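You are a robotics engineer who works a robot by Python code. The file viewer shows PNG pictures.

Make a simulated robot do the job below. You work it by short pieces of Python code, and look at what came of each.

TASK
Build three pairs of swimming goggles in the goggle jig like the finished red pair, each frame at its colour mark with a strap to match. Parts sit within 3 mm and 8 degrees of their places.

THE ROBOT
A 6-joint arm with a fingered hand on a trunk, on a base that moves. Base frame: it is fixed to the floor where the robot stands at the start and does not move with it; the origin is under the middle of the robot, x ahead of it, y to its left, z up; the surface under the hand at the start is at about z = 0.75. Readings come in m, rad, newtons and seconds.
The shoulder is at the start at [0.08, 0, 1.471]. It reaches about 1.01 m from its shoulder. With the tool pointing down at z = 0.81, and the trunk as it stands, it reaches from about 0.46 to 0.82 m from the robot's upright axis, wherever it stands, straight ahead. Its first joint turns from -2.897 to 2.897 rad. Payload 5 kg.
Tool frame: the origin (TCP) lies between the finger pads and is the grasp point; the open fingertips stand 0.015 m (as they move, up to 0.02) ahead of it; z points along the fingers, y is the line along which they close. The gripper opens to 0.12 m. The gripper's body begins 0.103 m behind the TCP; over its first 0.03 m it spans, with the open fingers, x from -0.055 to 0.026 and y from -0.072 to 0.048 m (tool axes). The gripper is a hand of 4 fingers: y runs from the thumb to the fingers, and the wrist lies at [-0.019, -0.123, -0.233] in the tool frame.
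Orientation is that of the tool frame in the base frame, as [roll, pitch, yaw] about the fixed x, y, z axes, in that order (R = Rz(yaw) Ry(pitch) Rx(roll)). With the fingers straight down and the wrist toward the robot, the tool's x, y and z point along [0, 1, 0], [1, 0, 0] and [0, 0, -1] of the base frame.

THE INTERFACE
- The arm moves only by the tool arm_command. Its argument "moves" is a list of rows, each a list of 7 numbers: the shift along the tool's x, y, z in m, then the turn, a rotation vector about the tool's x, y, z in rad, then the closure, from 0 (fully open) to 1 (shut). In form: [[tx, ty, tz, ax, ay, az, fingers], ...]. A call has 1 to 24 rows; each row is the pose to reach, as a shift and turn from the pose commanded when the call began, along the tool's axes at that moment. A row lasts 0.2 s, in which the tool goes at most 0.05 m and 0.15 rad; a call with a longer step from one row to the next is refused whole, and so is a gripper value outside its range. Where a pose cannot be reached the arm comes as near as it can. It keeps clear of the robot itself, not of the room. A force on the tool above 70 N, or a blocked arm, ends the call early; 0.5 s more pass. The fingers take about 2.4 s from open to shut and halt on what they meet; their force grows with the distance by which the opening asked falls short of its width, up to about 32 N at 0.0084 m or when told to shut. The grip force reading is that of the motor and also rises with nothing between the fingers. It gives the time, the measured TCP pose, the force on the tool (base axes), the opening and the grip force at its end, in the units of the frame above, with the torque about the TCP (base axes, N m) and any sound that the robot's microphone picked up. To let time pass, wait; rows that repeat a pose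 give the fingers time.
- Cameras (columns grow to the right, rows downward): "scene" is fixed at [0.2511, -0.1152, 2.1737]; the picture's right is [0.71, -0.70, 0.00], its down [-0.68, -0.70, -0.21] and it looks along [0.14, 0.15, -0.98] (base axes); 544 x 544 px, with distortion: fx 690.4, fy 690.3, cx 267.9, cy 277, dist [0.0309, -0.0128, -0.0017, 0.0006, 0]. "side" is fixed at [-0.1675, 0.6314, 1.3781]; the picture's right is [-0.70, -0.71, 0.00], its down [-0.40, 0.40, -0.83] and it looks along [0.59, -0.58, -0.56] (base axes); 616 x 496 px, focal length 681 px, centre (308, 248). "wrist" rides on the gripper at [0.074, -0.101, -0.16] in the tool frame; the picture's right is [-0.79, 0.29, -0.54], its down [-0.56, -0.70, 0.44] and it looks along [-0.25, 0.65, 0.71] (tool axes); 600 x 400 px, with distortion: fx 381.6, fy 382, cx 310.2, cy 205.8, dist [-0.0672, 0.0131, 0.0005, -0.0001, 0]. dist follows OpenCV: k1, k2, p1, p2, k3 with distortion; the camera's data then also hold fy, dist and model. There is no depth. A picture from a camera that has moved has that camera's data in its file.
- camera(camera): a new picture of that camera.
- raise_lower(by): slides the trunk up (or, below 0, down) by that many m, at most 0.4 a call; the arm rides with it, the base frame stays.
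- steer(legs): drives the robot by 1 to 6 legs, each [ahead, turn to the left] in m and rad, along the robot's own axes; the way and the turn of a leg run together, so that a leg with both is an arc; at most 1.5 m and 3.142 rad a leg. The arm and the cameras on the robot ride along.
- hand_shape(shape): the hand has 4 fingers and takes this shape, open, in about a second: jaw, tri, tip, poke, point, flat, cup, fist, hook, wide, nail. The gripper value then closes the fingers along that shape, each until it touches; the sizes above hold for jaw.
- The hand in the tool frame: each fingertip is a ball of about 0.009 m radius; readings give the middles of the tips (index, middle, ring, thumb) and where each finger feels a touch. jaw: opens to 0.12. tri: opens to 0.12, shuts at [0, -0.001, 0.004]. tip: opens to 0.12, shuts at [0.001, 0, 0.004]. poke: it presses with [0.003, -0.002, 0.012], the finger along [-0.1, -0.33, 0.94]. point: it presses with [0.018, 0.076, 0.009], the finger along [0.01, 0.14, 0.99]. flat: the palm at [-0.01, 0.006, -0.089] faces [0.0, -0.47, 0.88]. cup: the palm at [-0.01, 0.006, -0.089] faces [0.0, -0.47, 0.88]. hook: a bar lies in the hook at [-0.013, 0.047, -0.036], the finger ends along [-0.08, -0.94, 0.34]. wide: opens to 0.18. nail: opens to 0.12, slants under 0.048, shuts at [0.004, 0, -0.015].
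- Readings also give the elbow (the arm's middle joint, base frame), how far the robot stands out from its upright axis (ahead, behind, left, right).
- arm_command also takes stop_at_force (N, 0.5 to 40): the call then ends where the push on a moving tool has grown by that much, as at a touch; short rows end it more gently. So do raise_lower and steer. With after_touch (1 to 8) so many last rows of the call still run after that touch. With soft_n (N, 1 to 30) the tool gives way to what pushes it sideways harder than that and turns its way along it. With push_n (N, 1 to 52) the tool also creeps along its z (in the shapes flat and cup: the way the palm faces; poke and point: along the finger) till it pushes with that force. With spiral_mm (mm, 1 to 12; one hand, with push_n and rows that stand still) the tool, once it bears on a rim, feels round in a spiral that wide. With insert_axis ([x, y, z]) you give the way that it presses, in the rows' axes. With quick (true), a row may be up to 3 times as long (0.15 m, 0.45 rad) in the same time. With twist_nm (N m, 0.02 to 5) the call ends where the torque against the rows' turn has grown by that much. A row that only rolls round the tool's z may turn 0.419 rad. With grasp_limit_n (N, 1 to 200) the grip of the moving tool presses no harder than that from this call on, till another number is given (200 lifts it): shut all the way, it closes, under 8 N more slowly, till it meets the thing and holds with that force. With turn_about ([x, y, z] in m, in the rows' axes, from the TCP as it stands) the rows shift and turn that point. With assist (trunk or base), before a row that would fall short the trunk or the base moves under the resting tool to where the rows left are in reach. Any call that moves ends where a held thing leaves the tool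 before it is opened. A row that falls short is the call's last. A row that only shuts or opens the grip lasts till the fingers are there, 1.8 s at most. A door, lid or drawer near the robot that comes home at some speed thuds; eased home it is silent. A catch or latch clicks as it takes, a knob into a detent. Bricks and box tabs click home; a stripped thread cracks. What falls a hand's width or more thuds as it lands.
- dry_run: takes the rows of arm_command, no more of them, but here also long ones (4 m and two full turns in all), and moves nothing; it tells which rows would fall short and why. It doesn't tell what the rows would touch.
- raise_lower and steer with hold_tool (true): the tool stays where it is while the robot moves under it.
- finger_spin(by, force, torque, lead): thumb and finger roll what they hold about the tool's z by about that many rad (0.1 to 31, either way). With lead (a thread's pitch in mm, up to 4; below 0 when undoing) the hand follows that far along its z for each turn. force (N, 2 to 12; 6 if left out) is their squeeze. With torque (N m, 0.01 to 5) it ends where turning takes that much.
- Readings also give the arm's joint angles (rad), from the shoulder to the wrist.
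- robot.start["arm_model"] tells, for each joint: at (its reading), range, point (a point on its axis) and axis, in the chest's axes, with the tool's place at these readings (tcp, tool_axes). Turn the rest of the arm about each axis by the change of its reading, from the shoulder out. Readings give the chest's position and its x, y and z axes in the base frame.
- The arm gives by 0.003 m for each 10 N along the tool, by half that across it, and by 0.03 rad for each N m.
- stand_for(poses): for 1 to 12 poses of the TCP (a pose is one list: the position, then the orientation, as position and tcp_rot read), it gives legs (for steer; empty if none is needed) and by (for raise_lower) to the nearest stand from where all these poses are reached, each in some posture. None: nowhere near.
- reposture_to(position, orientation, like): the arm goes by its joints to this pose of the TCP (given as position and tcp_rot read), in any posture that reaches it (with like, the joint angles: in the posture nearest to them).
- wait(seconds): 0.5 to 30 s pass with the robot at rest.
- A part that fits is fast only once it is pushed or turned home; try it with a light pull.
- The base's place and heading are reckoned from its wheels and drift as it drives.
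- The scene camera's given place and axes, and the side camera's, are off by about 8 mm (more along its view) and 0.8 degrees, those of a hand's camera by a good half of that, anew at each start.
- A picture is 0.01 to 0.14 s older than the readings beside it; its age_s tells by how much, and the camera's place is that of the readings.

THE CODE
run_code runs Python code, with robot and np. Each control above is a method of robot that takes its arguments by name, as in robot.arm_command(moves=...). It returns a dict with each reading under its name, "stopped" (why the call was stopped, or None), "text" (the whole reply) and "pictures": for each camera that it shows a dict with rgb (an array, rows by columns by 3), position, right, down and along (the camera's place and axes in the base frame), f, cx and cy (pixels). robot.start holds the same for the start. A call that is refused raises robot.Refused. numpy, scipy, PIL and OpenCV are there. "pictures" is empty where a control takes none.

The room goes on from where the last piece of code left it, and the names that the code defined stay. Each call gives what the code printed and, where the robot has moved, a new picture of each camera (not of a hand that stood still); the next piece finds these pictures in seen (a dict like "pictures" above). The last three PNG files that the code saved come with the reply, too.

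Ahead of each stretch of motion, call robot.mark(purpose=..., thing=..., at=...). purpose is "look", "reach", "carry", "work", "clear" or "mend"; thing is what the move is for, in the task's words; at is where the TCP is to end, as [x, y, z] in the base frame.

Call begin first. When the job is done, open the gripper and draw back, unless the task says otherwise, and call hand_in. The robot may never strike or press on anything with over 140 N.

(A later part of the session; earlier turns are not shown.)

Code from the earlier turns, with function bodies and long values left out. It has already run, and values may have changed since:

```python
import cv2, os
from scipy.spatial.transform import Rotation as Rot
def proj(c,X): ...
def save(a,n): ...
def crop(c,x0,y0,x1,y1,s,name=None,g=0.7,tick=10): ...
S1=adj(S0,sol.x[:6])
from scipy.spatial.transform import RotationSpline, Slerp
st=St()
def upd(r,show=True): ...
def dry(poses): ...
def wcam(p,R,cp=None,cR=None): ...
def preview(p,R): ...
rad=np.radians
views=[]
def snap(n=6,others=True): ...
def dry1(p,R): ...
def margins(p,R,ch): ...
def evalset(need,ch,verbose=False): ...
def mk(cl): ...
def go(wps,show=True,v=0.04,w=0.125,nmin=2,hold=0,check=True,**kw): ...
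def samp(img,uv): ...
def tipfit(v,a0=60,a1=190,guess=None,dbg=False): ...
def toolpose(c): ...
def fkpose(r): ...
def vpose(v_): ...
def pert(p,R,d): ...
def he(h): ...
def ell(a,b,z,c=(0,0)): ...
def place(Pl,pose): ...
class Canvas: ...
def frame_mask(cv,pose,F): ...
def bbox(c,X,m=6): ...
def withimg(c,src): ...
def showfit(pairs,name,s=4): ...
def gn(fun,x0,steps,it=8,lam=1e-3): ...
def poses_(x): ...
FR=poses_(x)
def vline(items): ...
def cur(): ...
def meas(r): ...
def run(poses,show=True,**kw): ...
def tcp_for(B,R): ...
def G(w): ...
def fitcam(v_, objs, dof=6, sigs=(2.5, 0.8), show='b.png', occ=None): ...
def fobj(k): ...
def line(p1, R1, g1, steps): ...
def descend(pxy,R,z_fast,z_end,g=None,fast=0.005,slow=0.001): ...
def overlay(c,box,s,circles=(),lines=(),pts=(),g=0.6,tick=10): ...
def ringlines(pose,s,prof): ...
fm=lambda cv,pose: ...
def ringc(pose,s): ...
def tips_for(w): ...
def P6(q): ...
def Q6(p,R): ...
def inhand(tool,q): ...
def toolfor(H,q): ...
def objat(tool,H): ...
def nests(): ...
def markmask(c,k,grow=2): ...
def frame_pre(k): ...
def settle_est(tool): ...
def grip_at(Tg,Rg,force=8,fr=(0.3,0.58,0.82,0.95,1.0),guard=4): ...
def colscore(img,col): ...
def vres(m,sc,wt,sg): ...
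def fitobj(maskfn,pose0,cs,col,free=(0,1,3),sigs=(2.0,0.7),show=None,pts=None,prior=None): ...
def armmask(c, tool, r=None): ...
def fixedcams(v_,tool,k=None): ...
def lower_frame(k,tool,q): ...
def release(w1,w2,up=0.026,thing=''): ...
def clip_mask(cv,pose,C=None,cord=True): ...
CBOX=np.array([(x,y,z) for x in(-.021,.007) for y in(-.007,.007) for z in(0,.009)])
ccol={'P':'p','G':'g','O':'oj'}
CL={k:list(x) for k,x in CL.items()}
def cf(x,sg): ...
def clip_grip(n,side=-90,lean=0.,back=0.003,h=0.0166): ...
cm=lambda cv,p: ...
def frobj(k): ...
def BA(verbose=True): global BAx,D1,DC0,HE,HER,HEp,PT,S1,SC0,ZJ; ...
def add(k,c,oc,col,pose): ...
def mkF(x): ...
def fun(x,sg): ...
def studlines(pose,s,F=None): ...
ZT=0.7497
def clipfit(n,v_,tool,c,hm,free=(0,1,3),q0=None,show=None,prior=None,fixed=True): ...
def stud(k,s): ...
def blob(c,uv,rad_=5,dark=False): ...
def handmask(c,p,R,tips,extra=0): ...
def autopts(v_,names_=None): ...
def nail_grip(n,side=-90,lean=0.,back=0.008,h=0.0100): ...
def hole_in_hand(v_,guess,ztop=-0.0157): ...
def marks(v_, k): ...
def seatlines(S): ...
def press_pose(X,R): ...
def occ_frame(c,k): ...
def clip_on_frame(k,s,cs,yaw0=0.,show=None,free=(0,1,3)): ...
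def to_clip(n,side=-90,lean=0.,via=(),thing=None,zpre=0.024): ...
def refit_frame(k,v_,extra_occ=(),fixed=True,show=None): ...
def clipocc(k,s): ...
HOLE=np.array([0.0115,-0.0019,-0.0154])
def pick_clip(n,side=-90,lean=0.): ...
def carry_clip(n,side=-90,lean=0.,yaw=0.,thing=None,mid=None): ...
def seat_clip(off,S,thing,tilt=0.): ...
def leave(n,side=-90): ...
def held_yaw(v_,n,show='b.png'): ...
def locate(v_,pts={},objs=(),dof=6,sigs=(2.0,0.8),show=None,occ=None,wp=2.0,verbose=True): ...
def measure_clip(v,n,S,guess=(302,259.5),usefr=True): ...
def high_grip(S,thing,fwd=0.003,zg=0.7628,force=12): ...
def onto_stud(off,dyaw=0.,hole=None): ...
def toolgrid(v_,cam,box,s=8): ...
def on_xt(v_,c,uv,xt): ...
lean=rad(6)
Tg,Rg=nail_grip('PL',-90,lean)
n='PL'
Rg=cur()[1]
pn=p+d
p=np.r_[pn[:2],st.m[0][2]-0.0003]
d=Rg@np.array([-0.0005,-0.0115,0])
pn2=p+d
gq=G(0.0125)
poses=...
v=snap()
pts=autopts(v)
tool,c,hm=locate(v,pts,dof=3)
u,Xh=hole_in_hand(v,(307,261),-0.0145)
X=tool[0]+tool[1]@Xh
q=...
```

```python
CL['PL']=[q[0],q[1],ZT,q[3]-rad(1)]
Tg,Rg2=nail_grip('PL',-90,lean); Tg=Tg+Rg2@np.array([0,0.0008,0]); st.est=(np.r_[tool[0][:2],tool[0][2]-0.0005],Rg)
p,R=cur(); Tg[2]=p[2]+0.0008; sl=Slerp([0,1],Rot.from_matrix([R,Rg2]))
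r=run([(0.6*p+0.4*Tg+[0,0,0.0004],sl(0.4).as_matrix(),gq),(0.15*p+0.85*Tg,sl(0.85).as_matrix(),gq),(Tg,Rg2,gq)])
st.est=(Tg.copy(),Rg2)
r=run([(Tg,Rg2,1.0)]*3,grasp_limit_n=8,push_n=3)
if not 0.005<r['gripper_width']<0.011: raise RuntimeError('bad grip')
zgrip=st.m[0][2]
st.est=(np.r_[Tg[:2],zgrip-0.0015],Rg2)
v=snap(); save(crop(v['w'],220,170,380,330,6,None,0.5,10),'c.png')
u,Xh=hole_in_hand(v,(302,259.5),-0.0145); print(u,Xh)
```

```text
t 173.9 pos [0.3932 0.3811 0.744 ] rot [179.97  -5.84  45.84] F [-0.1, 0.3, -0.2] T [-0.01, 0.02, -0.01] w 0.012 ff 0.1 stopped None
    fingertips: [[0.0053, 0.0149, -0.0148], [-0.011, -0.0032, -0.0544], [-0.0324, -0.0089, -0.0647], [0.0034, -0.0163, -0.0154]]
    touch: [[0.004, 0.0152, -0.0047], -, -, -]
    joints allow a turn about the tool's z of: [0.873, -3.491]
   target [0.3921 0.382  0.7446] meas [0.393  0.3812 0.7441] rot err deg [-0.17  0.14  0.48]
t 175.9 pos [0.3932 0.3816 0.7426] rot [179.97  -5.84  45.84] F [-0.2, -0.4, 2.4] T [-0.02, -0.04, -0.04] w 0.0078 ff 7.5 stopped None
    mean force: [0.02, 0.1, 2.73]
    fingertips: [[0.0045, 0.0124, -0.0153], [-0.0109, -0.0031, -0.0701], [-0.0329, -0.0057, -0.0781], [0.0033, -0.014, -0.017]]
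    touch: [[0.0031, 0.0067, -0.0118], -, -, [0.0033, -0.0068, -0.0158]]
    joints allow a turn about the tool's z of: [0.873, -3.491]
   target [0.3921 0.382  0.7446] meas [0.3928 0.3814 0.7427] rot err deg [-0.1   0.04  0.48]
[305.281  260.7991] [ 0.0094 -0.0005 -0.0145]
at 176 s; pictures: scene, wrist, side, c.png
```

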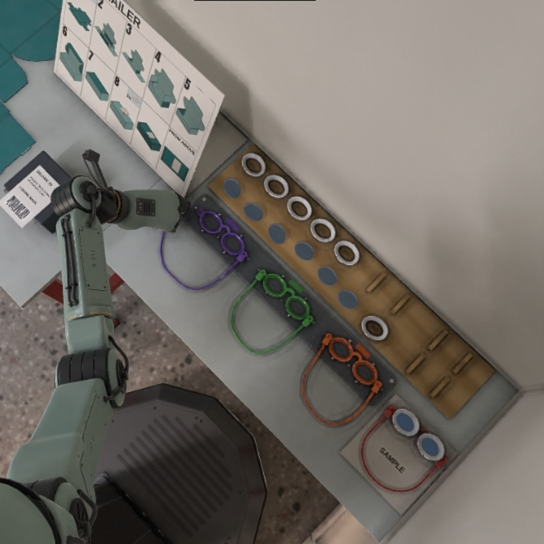

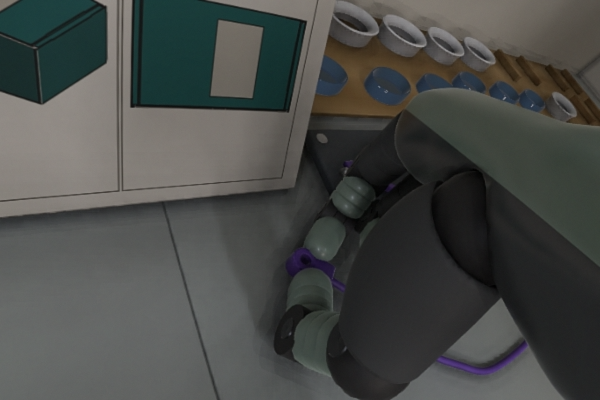

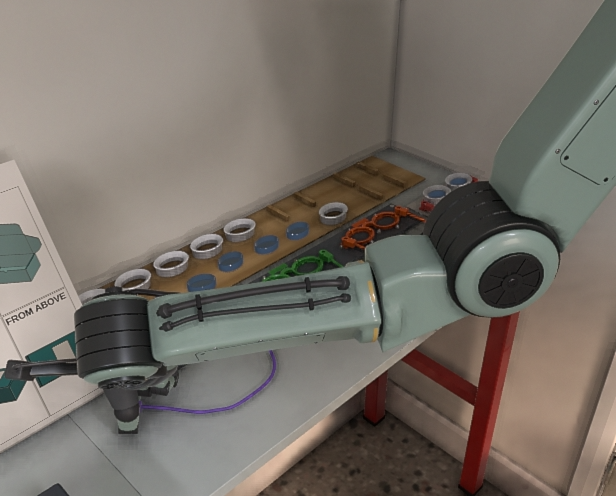

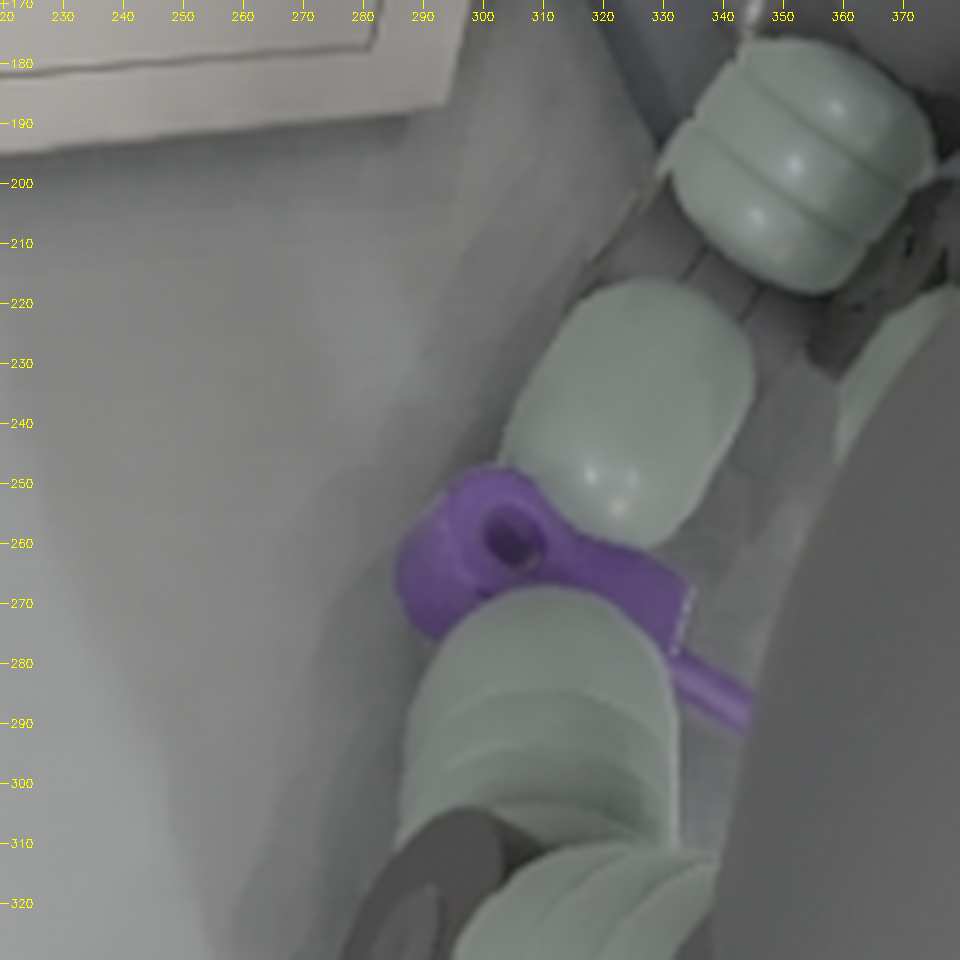

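```python
HOLE0=HOLE.copy(); HOLE=np.array([0.0100,0.0000,-0.0148])
v,S_=carry_clip('PL',-90,lean=lean,yaw=rad(-1.0),thing='purple strap')
def measure_clip2(v,n,S,guess):
    k=n[0].lower(); s=1 if n[1]=='L' else -1
    pts=autopts(v); pts.pop(k+n[1],None); p,R=vpose(v); c=withimg(wcam(p,R,HEp,HER),v['w'])
    occ=np.zeros((400,600),np.uint8); cv2.circle(occ,(int(guess[0])-2,int(guess[1])+5),26,1,-1); occ=np.maximum(occ,markmask(c,k,4))
    for X,r_ in clipocc(k,-s):
        u=proj(c,X); cv2.circle(occ,(int(u[0]),int(u[1])),int(r_*382/np.linalg.norm(X-c['position'])),1,-1)
    tool,c,hm=locate(v,pts,[frobj(k)],occ=occ)
    u,Xh=hole_in_hand(v,guess,HOLE[2]); Xw=tool[0]+tool[1]@Xh; print(list(pts),u,Xh,'offset',(Xw-S))
    save(overlay(c,(220,190,370,330),7,(),studlines(FR[k],s)+[ell(.006,.006,Xw[2],Xw[:2]),ell(.006,.006,Xw[2]-.0095,Xw[:2]),place(ell(.0273,.0212,.006,(0,s*.033)),FR[k])],pts=[PT[n_] for n_ in pts],g=0.55),'a.png')
    settle_est(tool); return Xw-S
off=measure_clip2(v,'PL',S_,(305,259))
```

```text
t 178.4 pos [0.4383 0.3257 0.7672] rot [179.74  -5.67  -0.06] F [0.1, -1.2, 0.1] T [-0.02, 0.0, 0.02] w 0.0079 ff 8.6 stopped None
    fingertips: [[0.0045, 0.0124, -0.0153], [-0.0109, -0.0031, -0.0701], [-0.0331, -0.0056, -0.0778], [0.0033, -0.014, -0.017]]
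    touch: [[0.0038, 0.005, -0.0131], -, -, [0.0031, -0.0058, -0.0165]]
    joints allow a turn about the tool's z of: [0.175, -4.363]
   target [0.438  0.3259 0.7665] meas [0.4377 0.3263 0.7673] rot err deg [-0.21  0.34  0.39]
locate d [ 0.0016 -0.0003  0.0006 -0.0019  0.0002  0.0034] tool [0.4392 0.3262 0.7678] pt res [[-0.5, 0.4], [-0.3, 0.8], [0.1, -1.2], [0.4, -0.2], [0.0, -0.8]]
['pTL', 'pTR', 'gL', 'gTL', 'gBL'] [305.3887 259.1037] [ 0.0098  0.0001 -0.0148] offset [0.0011 0.0003 0.0242]
at 178 s; pictures: scene, wrist, side, a.png
```

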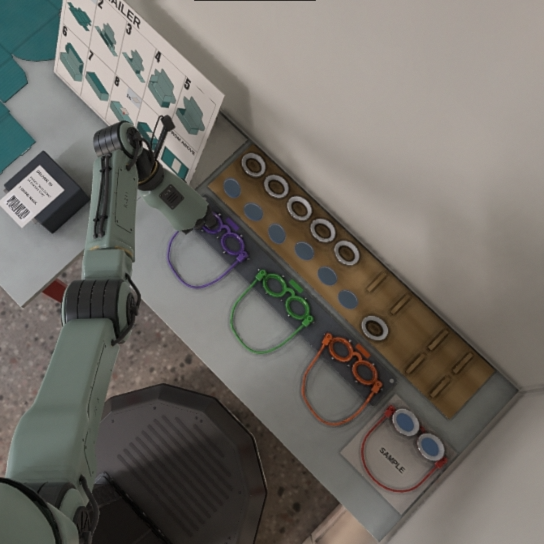

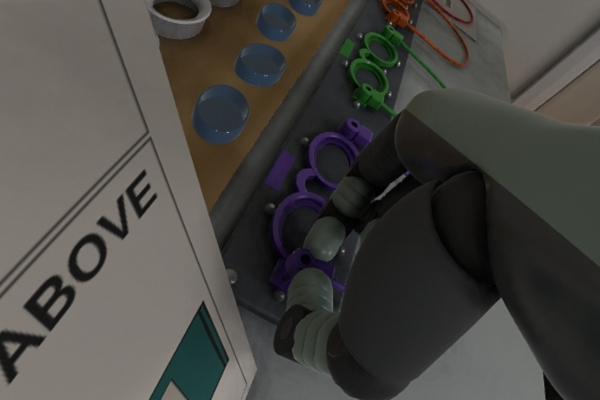

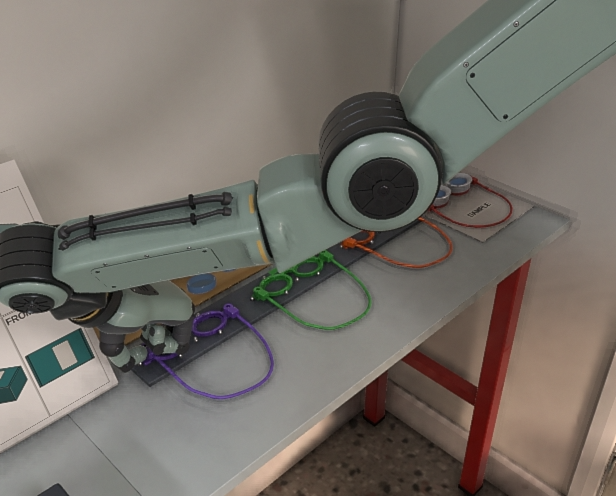

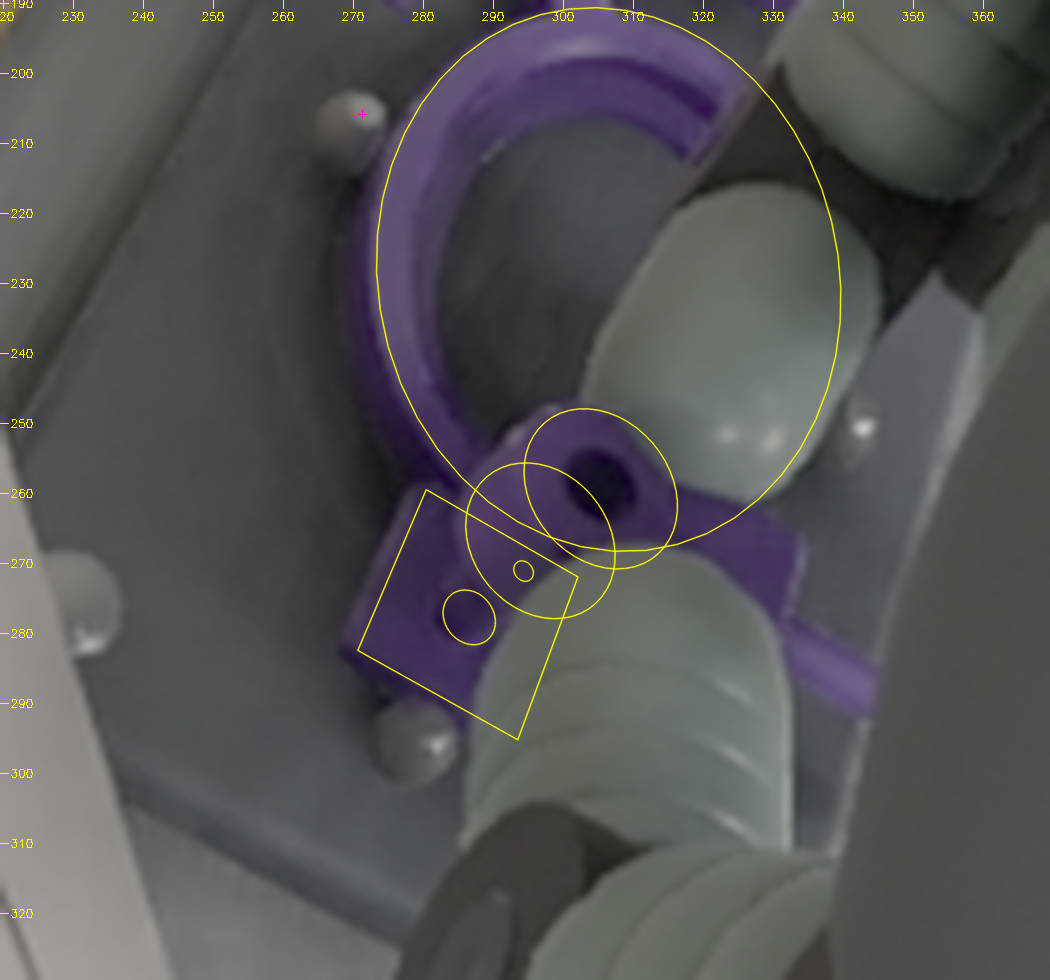

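```python
X=S_+off-[0,0,0.0095]; hm=v['hm'].copy(); hm[:,:311]=1
q=fitobj(cm,np.r_[X,0.],[(v['c'],hm)],ccol['P'],free=(3,),pts=np.r_[CBOX,[[-.03,0,0]]],show='b.png',prior=[1,1,1,.5,1,1]); print('held clip yaw',np.degrees(q[3]))
dy=float(np.clip(-q[3],rad(-3),rad(2)))
onto_stud(off,dy)
v=snap(); save(crop(v['w'],220,190,370,330,6,None,0.55,10),'c.png')
```

```text
held clip yaw 2.0627811621391667
t 181.1 pos [0.438  0.326  0.7588] rot [179.85  -5.67  -2.12] F [0.1, 0.0, 1.2] T [-0.07, 0.0, 0.01] w 0.0074 ff 7.3 stopped stopped in row 11: the force on the tool changed by as much as was asked; the commanded pose now lies on the row's line, as far along as the tool got
    fingertips: [[0.0045, 0.0124, -0.0153], [-0.0109, -0.0031, -0.0701], [-0.0331, -0.0056, -0.0778], [0.0033, -0.014, -0.017]]
    touch: [[0.0036, 0.007, -0.0136], -, -, [0.0032, -0.0064, -0.0154]]
    joints allow a turn about the tool's z of: [0.175, -4.363]
    stopped in row 11: the force on the tool changed by as much as was asked; the commanded pose now lies on the row's line, as far along as the tool got
   target [0.4381 0.3262 0.7552] meas [0.4373 0.326  0.7576] rot err deg [-0.08  0.17  0.21]
ended 0.0045 above the seat
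at 181 s; pictures: scene, wrist, side, b.png, c.png
```

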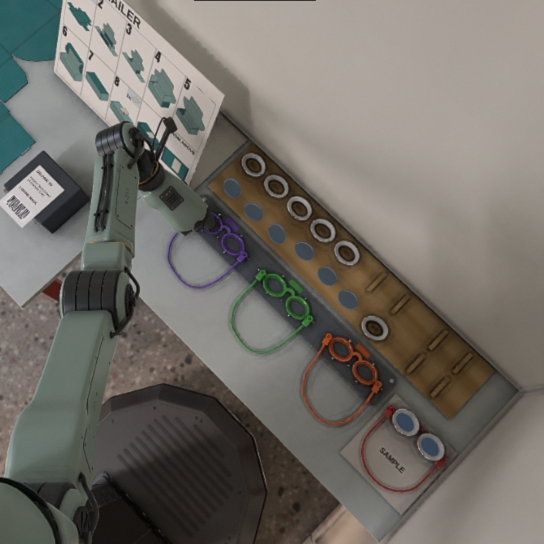

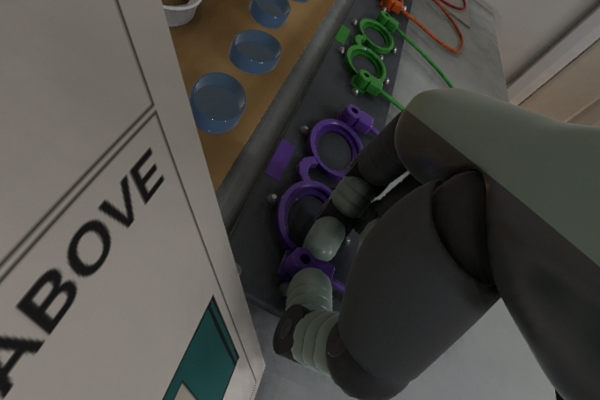

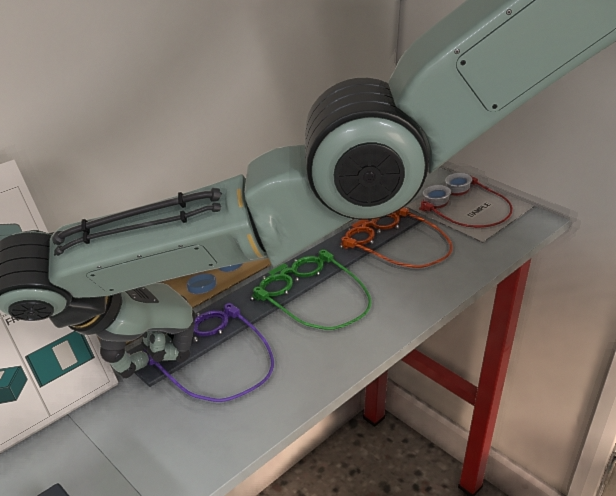

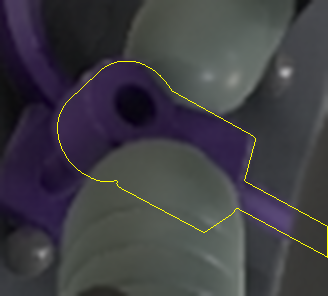

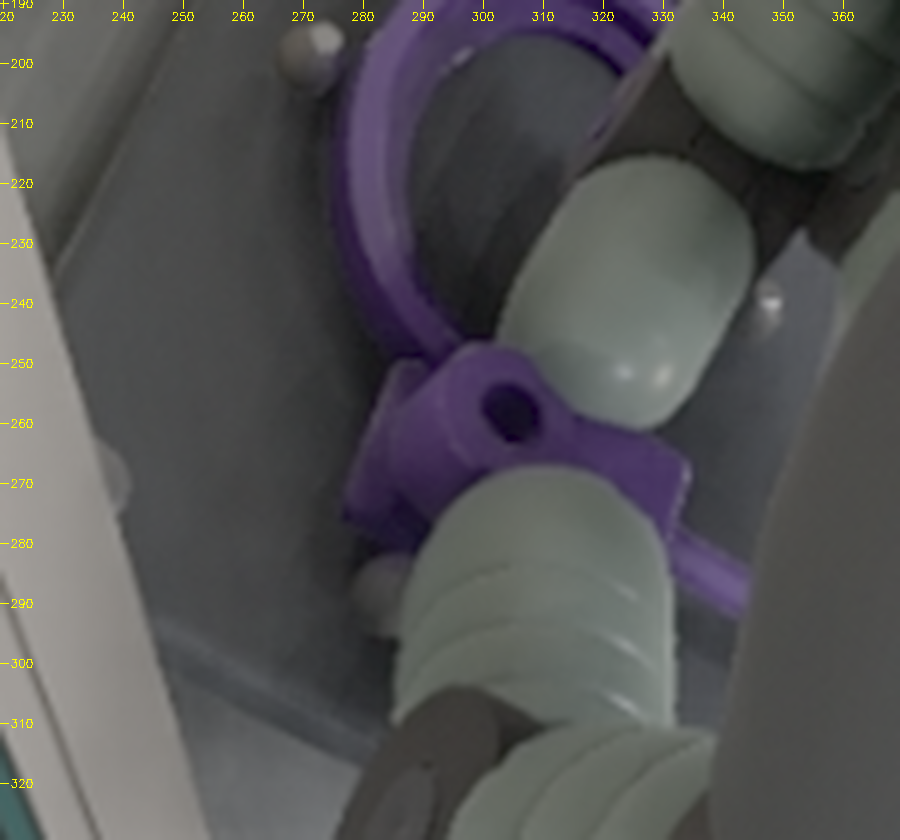

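```python
r=high_grip(S_,'purple strap',fwd=0.001,zg=0.7626,force=22)
if not 0.0025<r['gripper_width']<0.010: raise RuntimeError('grip')
p,R=cur(); R_=R; pxy=p[:2].copy()
r=run([(p,R,1.0)]*9,push_n=15)
v=snap(); save(crop(v['w'],220,190,370,330,6,None,0.55,10),'c.png')
```

```text
t 184.1 pos [0.4368 0.3257 0.7632] rot [179.85  -5.67  -2.12] F [-1.5, -0.3, 0.9] T [0.0, -0.02, 0.0] w 0.0042 ff 21.9 stopped None
    mean force: [-0.76, -0.53, 0.69]
    fingertips: [[0.0117, 0.0108, -0.0141], [-0.0102, -0.0038, -0.0664], [-0.0335, -0.0068, -0.0742], [0.0027, -0.0133, -0.0164]]
    touch: [[0.0081, 0.0055, -0.0059], -, -, [0.0086, -0.0086, -0.0062]]
    joints allow a turn about the tool's z of: [0.175, -4.363]
   target [0.4391 0.3262 0.7626] meas [0.4374 0.3258 0.7635] rot err deg [-0.08  0.1   0.19]
t 186.0 pos [0.4431 0.3268 0.7614] rot [179.85  -6.07  -1.83] F [1.7, -5.2, 15.3] T [0.0, -0.03, 0.31] w 0.0067 ff 22.0 stopped None
    mean force: [1.22, -3.84, 12.41]
    fingertips: [[0.0063, 0.0132, -0.0155], [-0.0115, -0.0033, -0.0697], [-0.0326, -0.0052, -0.0779], [-0.0012, -0.0137, -0.0167]]
    touch: [[0.0001, 0.0065, -0.0073], -, -, [0.0024, -0.0082, -0.0078]]
    joints allow a turn about the tool's z of: [0.0, -4.363]
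    heard: snap
   target [0.4391 0.3262 0.7626] meas [0.4416 0.3259 0.7616] rot err deg [-0.04 -0.23  0.59]
at 186 s; pictures: scene, wrist, side, c.png
```

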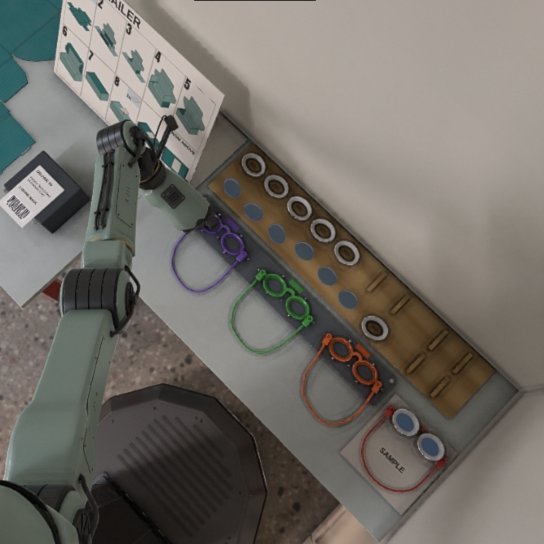

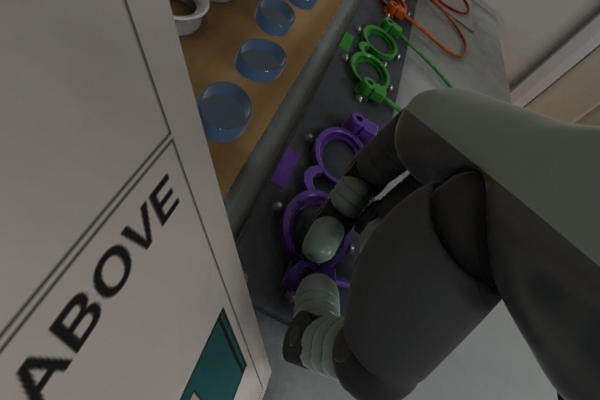

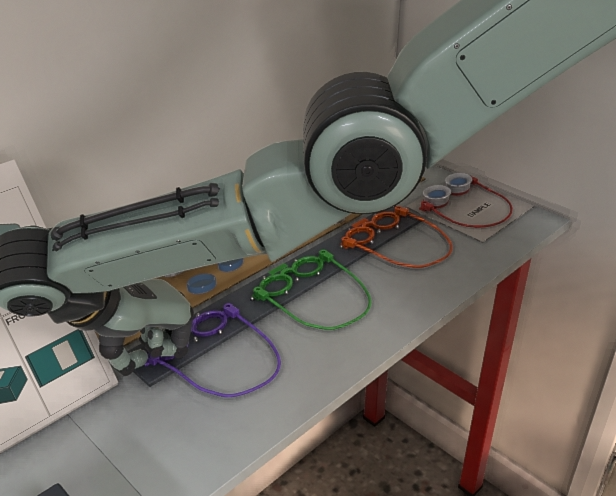

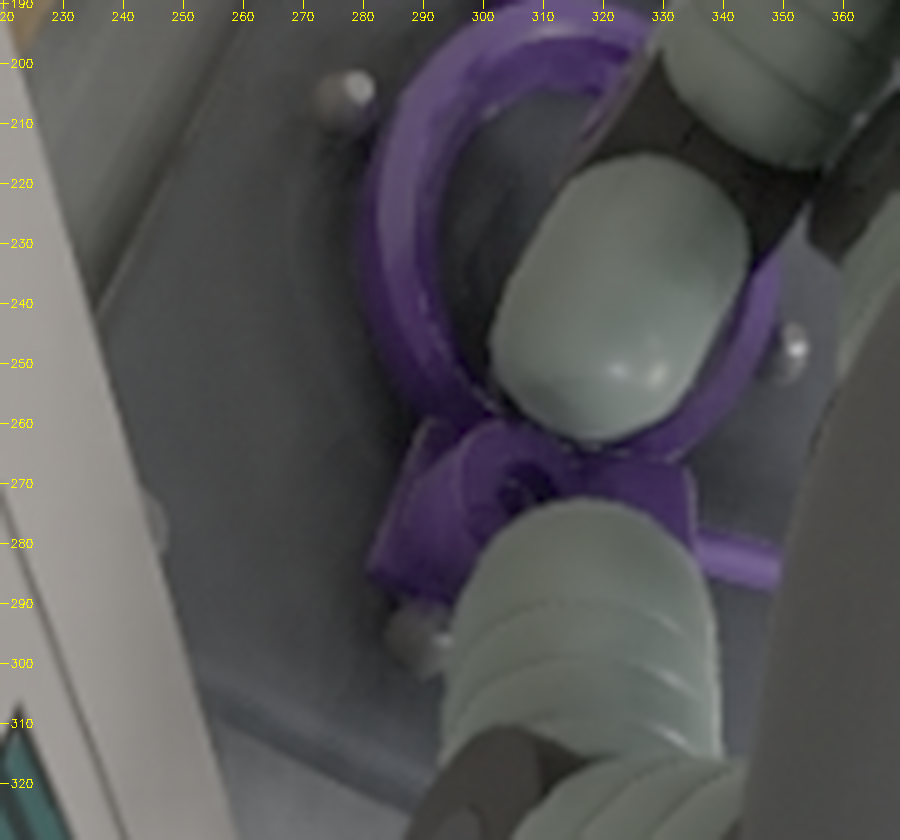

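```python
v['p'],v['R']=st.m
pts=autopts(v); pts.pop('pL',None); print(pts)
tool,c,hm=locate(v,pts)
hm2=v['hm'].copy()
q=clip_on_frame('p',1,[(c,hm2)],yaw0=rad(15),free=(3,),show='b.png'); print('PL yaw',np.degrees(q[3]))
cS=withimg(S1,v['s'])
print('PR yaw',np.degrees(clip_on_frame('p',-1,[(cS,armmask(cS,tool))],free=(3,))[3]))
a=views[47]['s']['rgbf']; b=v['s']['rgbf']
d=np.clip(128+3*(b-a*b.mean()/a.mean()),0,255).astype(np.uint8)
save(cv2.resize(d[0:260,40:300],None,fx=3,fy=3,interpolation=cv2.INTER_CUBIC),'a.png')
print(tool[0]+tool[1]@np.array([0.008,-0.048,-0.0136]), 0.444+0.57*(0.775-0.751))
```

```text
{'pTL': (279.29, 203.92), 'pTR': (310.26, 135.33), 'gTL': (346.47, 56.12), 'gBL': (391.2, 87.18)}
locate d [ 0.0018  0.0005 -0.     -0.0016  0.0002  0.0013] tool [0.4428 0.326  0.7616] pt res [[-0.8, 0.3], [-0.4, 0.3], [0.5, -0.5], [-0.0, -1.2]]
PL yaw 23.457132617947504
PR yaw -0.7533741270004476
[0.4507 0.3739 0.7758] 0.45768000000000003
at 186 s; pictures: b.png, a.png
```

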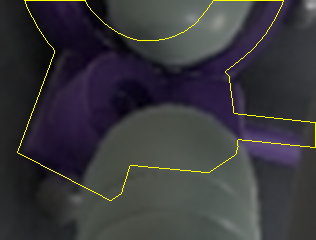

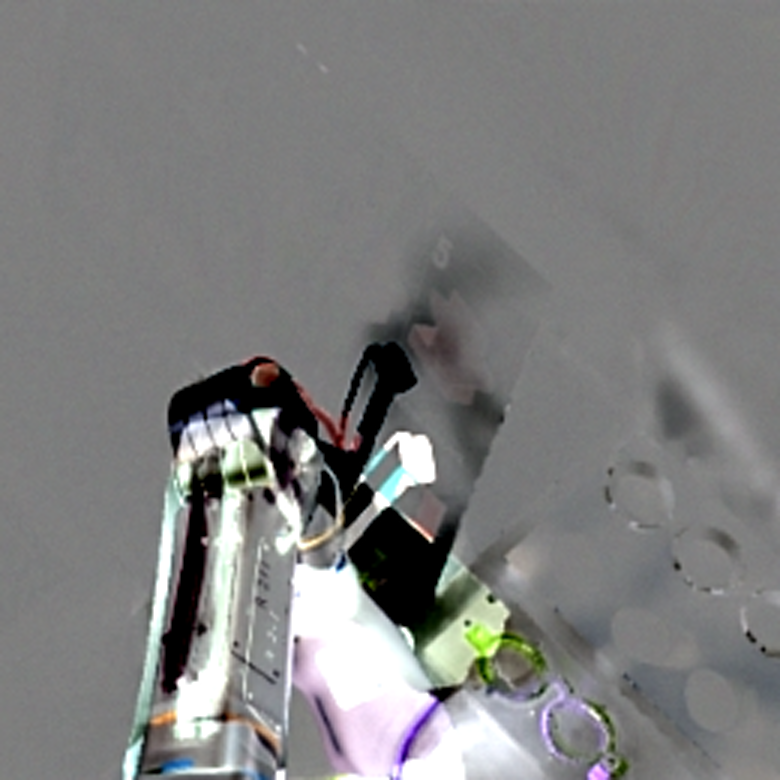

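```python
st.est=(np.array([0.4412,0.3260,0.7616-0.0075]),R_); p,R=cur()
T1=np.array([0.4322,0.3258,0.7590])
robot.mark(purpose='mend',thing='purple strap',at=list(T1+[0,0.006,0]))
r=run([(p+[-0.0008,0,0.007],R,G(0.012)),(np.array([0.4385,0.3258,0.7635]),R,G(0.021)),(np.array([0.4335,0.3258,0.7630]),R,G(0.024)),(T1+[0,0,0.0015],R,G(0.024)),(T1,R,G(0.024))])
v=snap(); pts=autopts(v); pts.pop('pL',None); print(pts)
tool,c,hm=locate(v,pts)
q=clip_on_frame('p',1,[(c,v['hm'])],yaw0=rad(18),free=(3,),show='b.png'); print('PL yaw',np.degrees(q[3]))
save(crop(v['w'],220,190,370,330,6,None,0.55,10),'c.png')
```

```text
t 187.5 pos [0.4318 0.3261 0.7602] rot [179.79  -5.67  -2.18] F [0.1, -0.8, 0.8] T [0.01, 0.0, -0.01] w 0.0251 ff 0.0 stopped None
    fingertips: [[0.0036, 0.0225, -0.0154], [-0.011, -0.0038, -0.0574], [-0.0327, -0.0083, -0.0667], [0.0015, -0.023, -0.0173]]
    joints allow a turn about the tool's z of: [0.175, -4.538]
   target [0.4322 0.3258 0.759 ] meas [0.4308 0.3261 0.7596] rot err deg [-0.11  0.17  0.16]
{'pTR': (295.78, 124.75), 'gL': (348.59, 88.75), 'gTL': (335.19, 47.46), 'gBL': (380.46, 78.39), 'gN': (375.3, 55.18)}
locate d [ 0.0011 -0.0006  0.001  -0.0027  0.      0.0017] tool [0.4318 0.3254 0.7602] pt res [[-0.3, 1.0], [0.0, -0.9], [0.3, -0.5], [-0.1, -0.6], [0.1, -0.3]]
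PL yaw 22.859243935031518
at 187 s; pictures: scene, wrist, side, b.png, c.png
```

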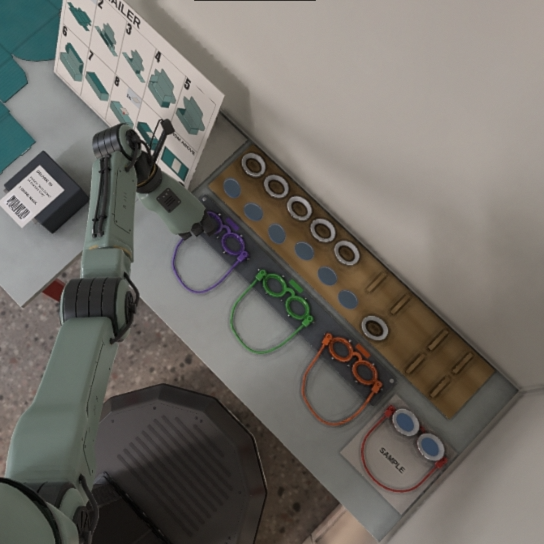

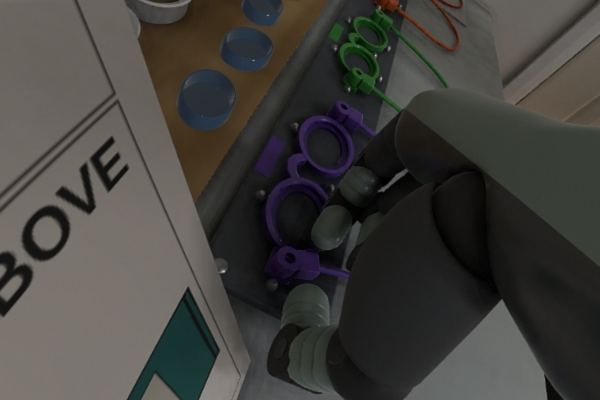

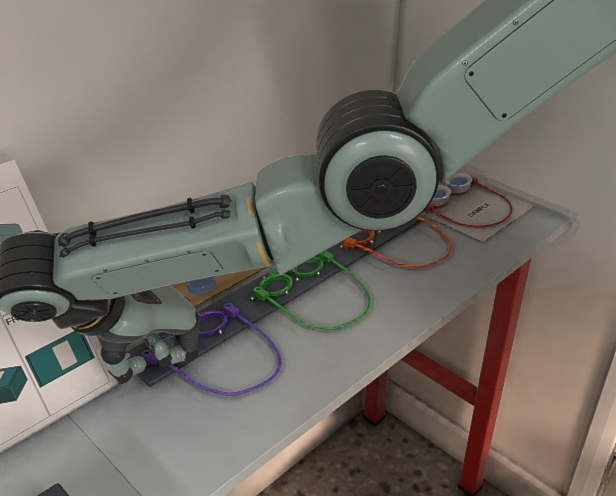

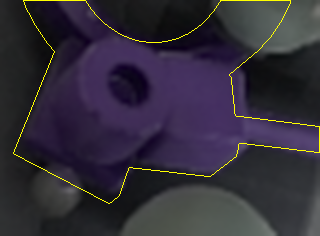

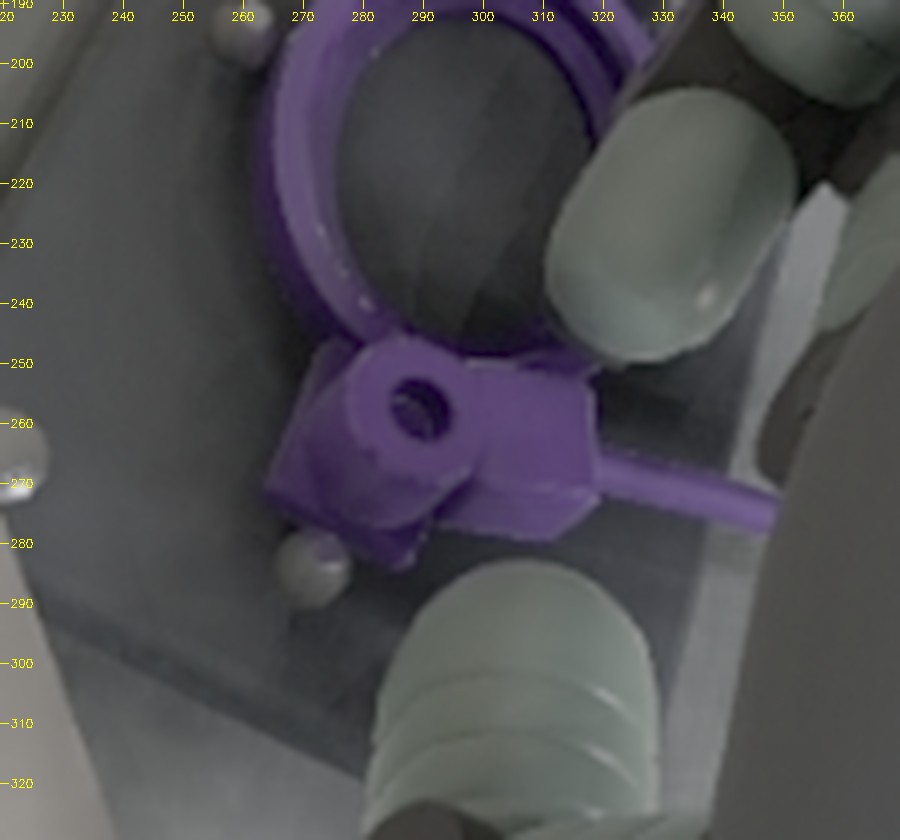

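```python
settle_est(tool); p,R=cur(); p[2]-=0.0003; st.est=(p.copy(),R)
p1=p+[0.0015,0.003,-0.0014]
poses=[(p1,R,st.g)]+[(p1+[0,y,0],R,st.g) for y in np.arange(0.0015,0.0106,0.0015)]
r=run(poses,stop_at_force=4)
v=snap(); v['p'],v['R']=st.m; pts=autopts(v); pts.pop('pL',None); print(pts)
tool,c,hm=locate(v,pts)
q=clip_on_frame('p',1,[(c,v['hm'])],yaw0=rad(12),free=(3,),show='b.png'); print('PL yaw',np.degrees(q[3]))
save(crop(v['w'],220,190,370,330,6,None,0.55,10),'c.png')
```

```text
t 189.4 pos [0.433  0.3326 0.7588] rot [179.79  -5.67  -2.18] F [0.2, -4.5, 1.8] T [0.05, 0.0, -0.01] w 0.0258 ff 0.1 stopped stopped in row 7: the force on the tool changed by as much as was asked; the commanded pose now lies on the row's line, as far along as the tool got
    fingertips: [[0.0047, 0.0224, -0.0138], [-0.0109, -0.0043, -0.056], [-0.0325, -0.0077, -0.0663], [0.0032, -0.0212, -0.0168]]
    touch: [[0.002, 0.016, -0.0125], -, -, -]
    joints allow a turn about the tool's z of: [0.0, -4.363]
    stopped in row 7: the force on the tool changed by as much as was asked; the commanded pose now lies on the row's line, as far along as the tool got
   target [0.4333 0.3389 0.7585] meas [0.4322 0.333  0.7591] rot err deg [-0.04  0.1   0.06]
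{'pTR': (300.99, 119.1), 'gL': (352.33, 84.44), 'gTL': (338.66, 44.06), 'gBL': (383.42, 74.82)}
locate d [ 0.0012 -0.0003  0.0004 -0.0016  0.0001  0.0019] tool [0.4332 0.3328 0.7597] pt res [[-0.2, 0.9], [-0.2, -0.8], [0.3, -0.5], [-0.3, -0.7]]
PL yaw 18.674582330674617
at 189 s; pictures: scene, wrist, side, b.png, c.png
```

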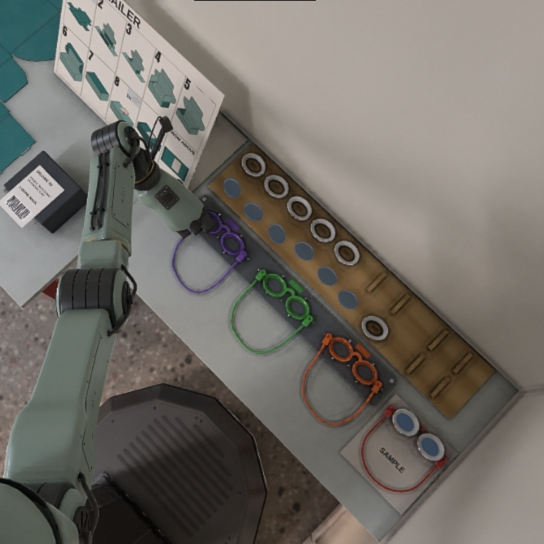

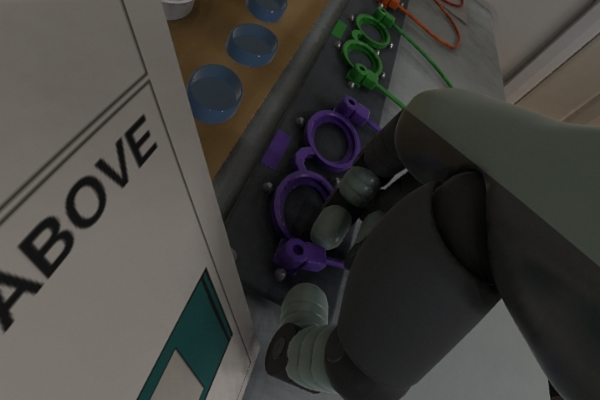

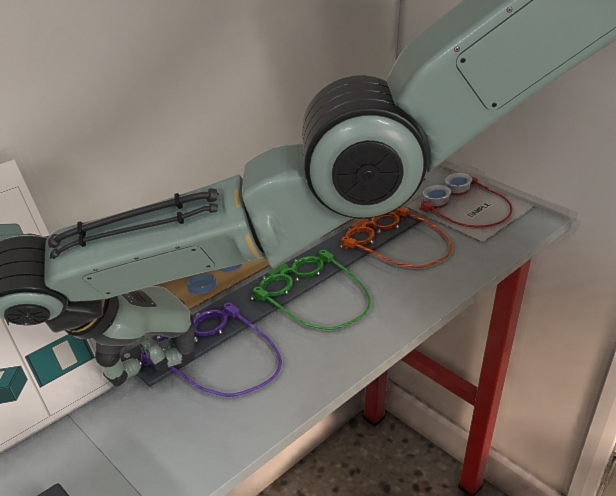

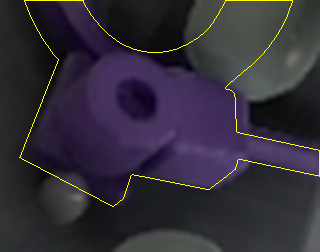

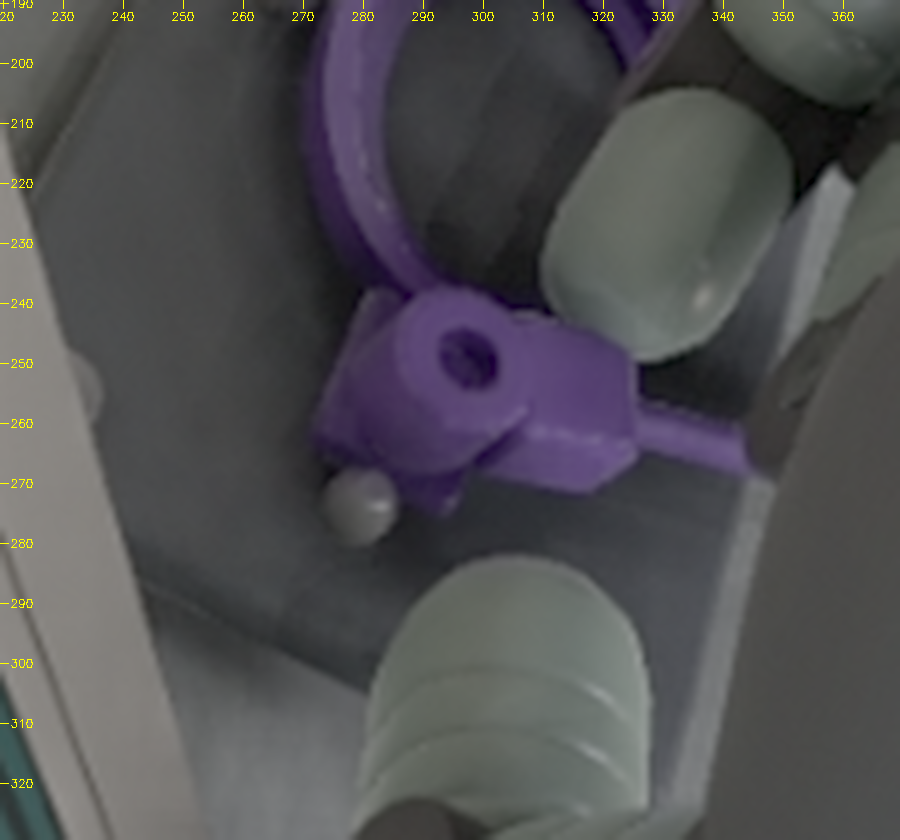

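```python
def clipview(v_,k,s,yaw,name,box=None,sc=8):
    c=v_['c']; S=stud(k,s); u=proj(c,S+[-.005,0,.005]); b=(int(u[0])-55,int(u[1])-50,int(u[0])+55,int(u[1])+45)
    pose=np.r_[S,yaw]
    top=place(np.array([(-.004,.0057,.0087),(-.0168,.0057,.0087),(-.0168,-.0057,.0087),(-.004,-.0057,.0087)]),pose)
    L=studlines(FR[k],s)+[place(ell(.006,.006,.0095),pose),place(ell(.0028,.0028,.0095),pose),top,place(ell(.0273,.0212,.006,(0,s*.033)),FR[k])]
    return overlay(c,b,sc,(),L,g=0.5)
save(np.concatenate([clipview(views[-2],'p',1,rad(22.9),None,sc=6),clipview(views[-1],'p',1,rad(22.9),None,sc=6)],1),'a.png')
save(np.concatenate([crop(views[-2]['d'],120,325,200,395,8,None,0.6),crop(views[-1]['d'],120,325,200,395,8,None,0.6)],1),'b.png')
```

```text
at 189 s; pictures: a.png, b.png
```

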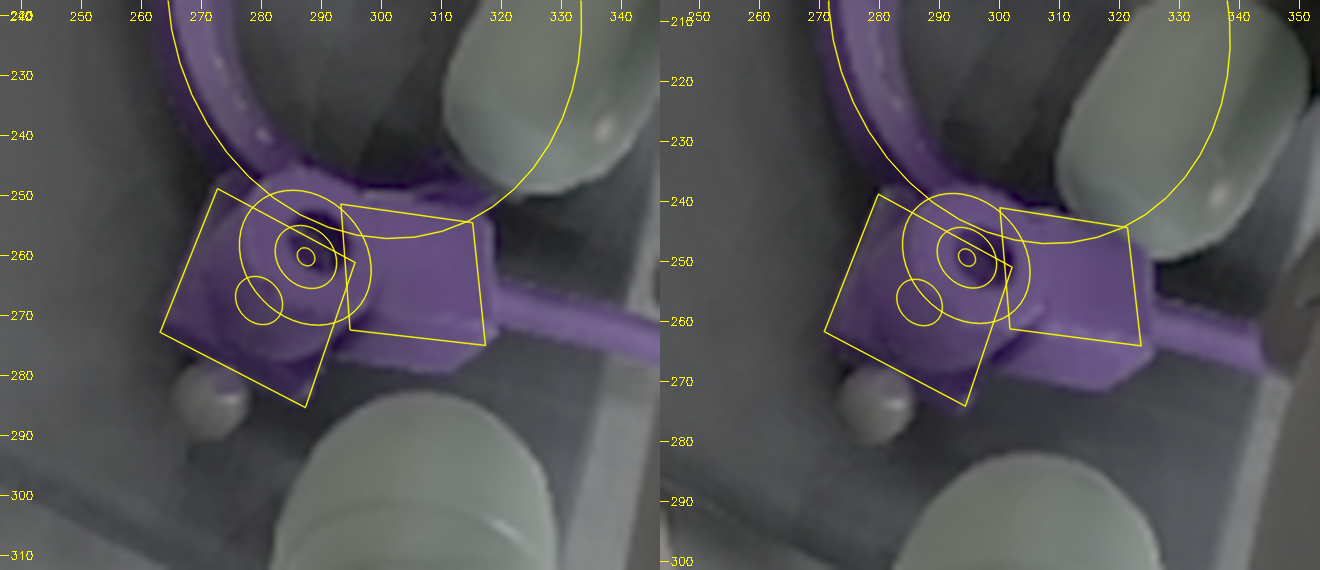

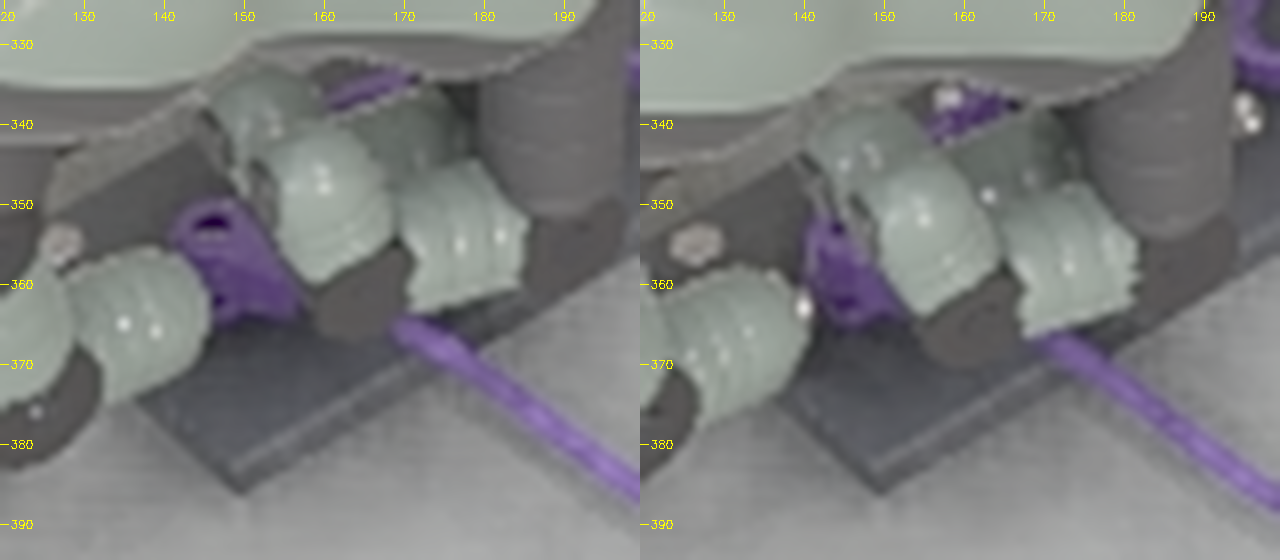

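```python
cv_=[i for i,v_ in enumerate(views) if 'c' in v_]; print(cv_)
for i in cv_: print(i,views[i]['c']['position'].round(3),np.round(views[i]['c']['along'],2))
save(crop(views[48]['w'],0,0,320,360,3,None,0.6,20),'a.png')
save(crop(views[41]['w'],0,0,440,130,3,None,0.6,20),'b.png')
```

```text
[0, 1, 2, 3, 11, 12, 13, 14, 16, 17, 18, 20, 21, 22, 24, 25, 26, 27, 28, 31, 32, 33, 34, 35, 36, 37, 41, 42, 47, 48, 50, 51, 52, 54, 56, 57, 58]
0 [0.361 0.321 1.058] [ 0.46 -0.53 -0.71]
1 [0.391 0.172 1.042] [ 0.28 -0.63 -0.73]
2 [0.39  0.173 1.041] [ 0.29 -0.63 -0.72]
3 [ 0.457 -0.     1.018] [ 0.06 -0.67 -0.74]
11 [ 0.38  -0.078  0.959] [ 0.46 -0.46 -0.76]
12 [ 0.379 -0.079  0.948] [ 0.47 -0.46 -0.76]
13 [ 0.379 -0.078  0.974] [ 0.47 -0.46 -0.76]
14 [ 0.532 -0.204  0.959] [ 0.45 -0.48 -0.75]
16 [0.384 0.306 0.957] [ 0.46 -0.47 -0.75]
17 [0.38  0.302 0.948] [ 0.47 -0.46 -0.75]
18 [ 0.534 -0.033  0.961] [ 0.44 -0.48 -0.75]
20 [0.379 0.111 0.956] [ 0.46 -0.47 -0.75]
21 [0.381 0.111 0.948] [ 0.47 -0.46 -0.75]
22 [ 0.443 -0.094  0.94 ] [-0.34 -0.62 -0.71]
24 [ 0.477 -0.077  0.947] [-0.25 -0.69 -0.68]
25 [ 0.458 -0.082  0.966] [-0.25 -0.65 -0.71]
26 [ 0.454 -0.083  0.904] [-0.25 -0.65 -0.71]
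27 [ 0.454 -0.084  0.925] [-0.25 -0.65 -0.71]
28 [ 0.51  -0.091  0.926] [-0.28 -0.64 -0.71]
31 [ 0.51  -0.093  0.927] [-0.28 -0.64 -0.71]
32 [ 0.514 -0.085  0.924] [-0.27 -0.65 -0.71]
33 [ 0.506 -0.061  0.952] [-0.27 -0.64 -0.71]
34 [0.396 0.057 0.928] [ 0.04 -0.7  -0.71]
35 [0.503 0.047 0.926] [-0.24 -0.66 -0.71]
36 [0.433 0.144 0.927] [-0.3  -0.64 -0.71]
37 [0.505 0.099 0.925] [-0.26 -0.65 -0.71]
41 [0.37  0.282 0.929] [ 0.16 -0.68 -0.71]
42 [0.506 0.235 0.927] [-0.26 -0.66 -0.71]
47 [0.463 0.375 0.927] [-0.45 -0.54 -0.71]
48 [0.505 0.291 0.927] [-0.25 -0.66 -0.71]
50 [0.384 0.486 0.933] [ 0.25 -0.63 -0.74]
51 [0.381 0.486 0.916] [ 0.25 -0.63 -0.74]
52 [0.373 0.499 0.91 ] [ 0.25 -0.63 -0.74]
54 [0.492 0.43  0.933] [-0.18 -0.66 -0.73]
56 [0.498 0.428 0.927] [-0.19 -0.65 -0.73]
57 [0.488 0.427 0.925] [-0.2  -0.65 -0.73]
58 [0.49  0.434 0.925] [-0.2  -0.65 -0.73]
at 189 s; pictures: a.png, b.png
```

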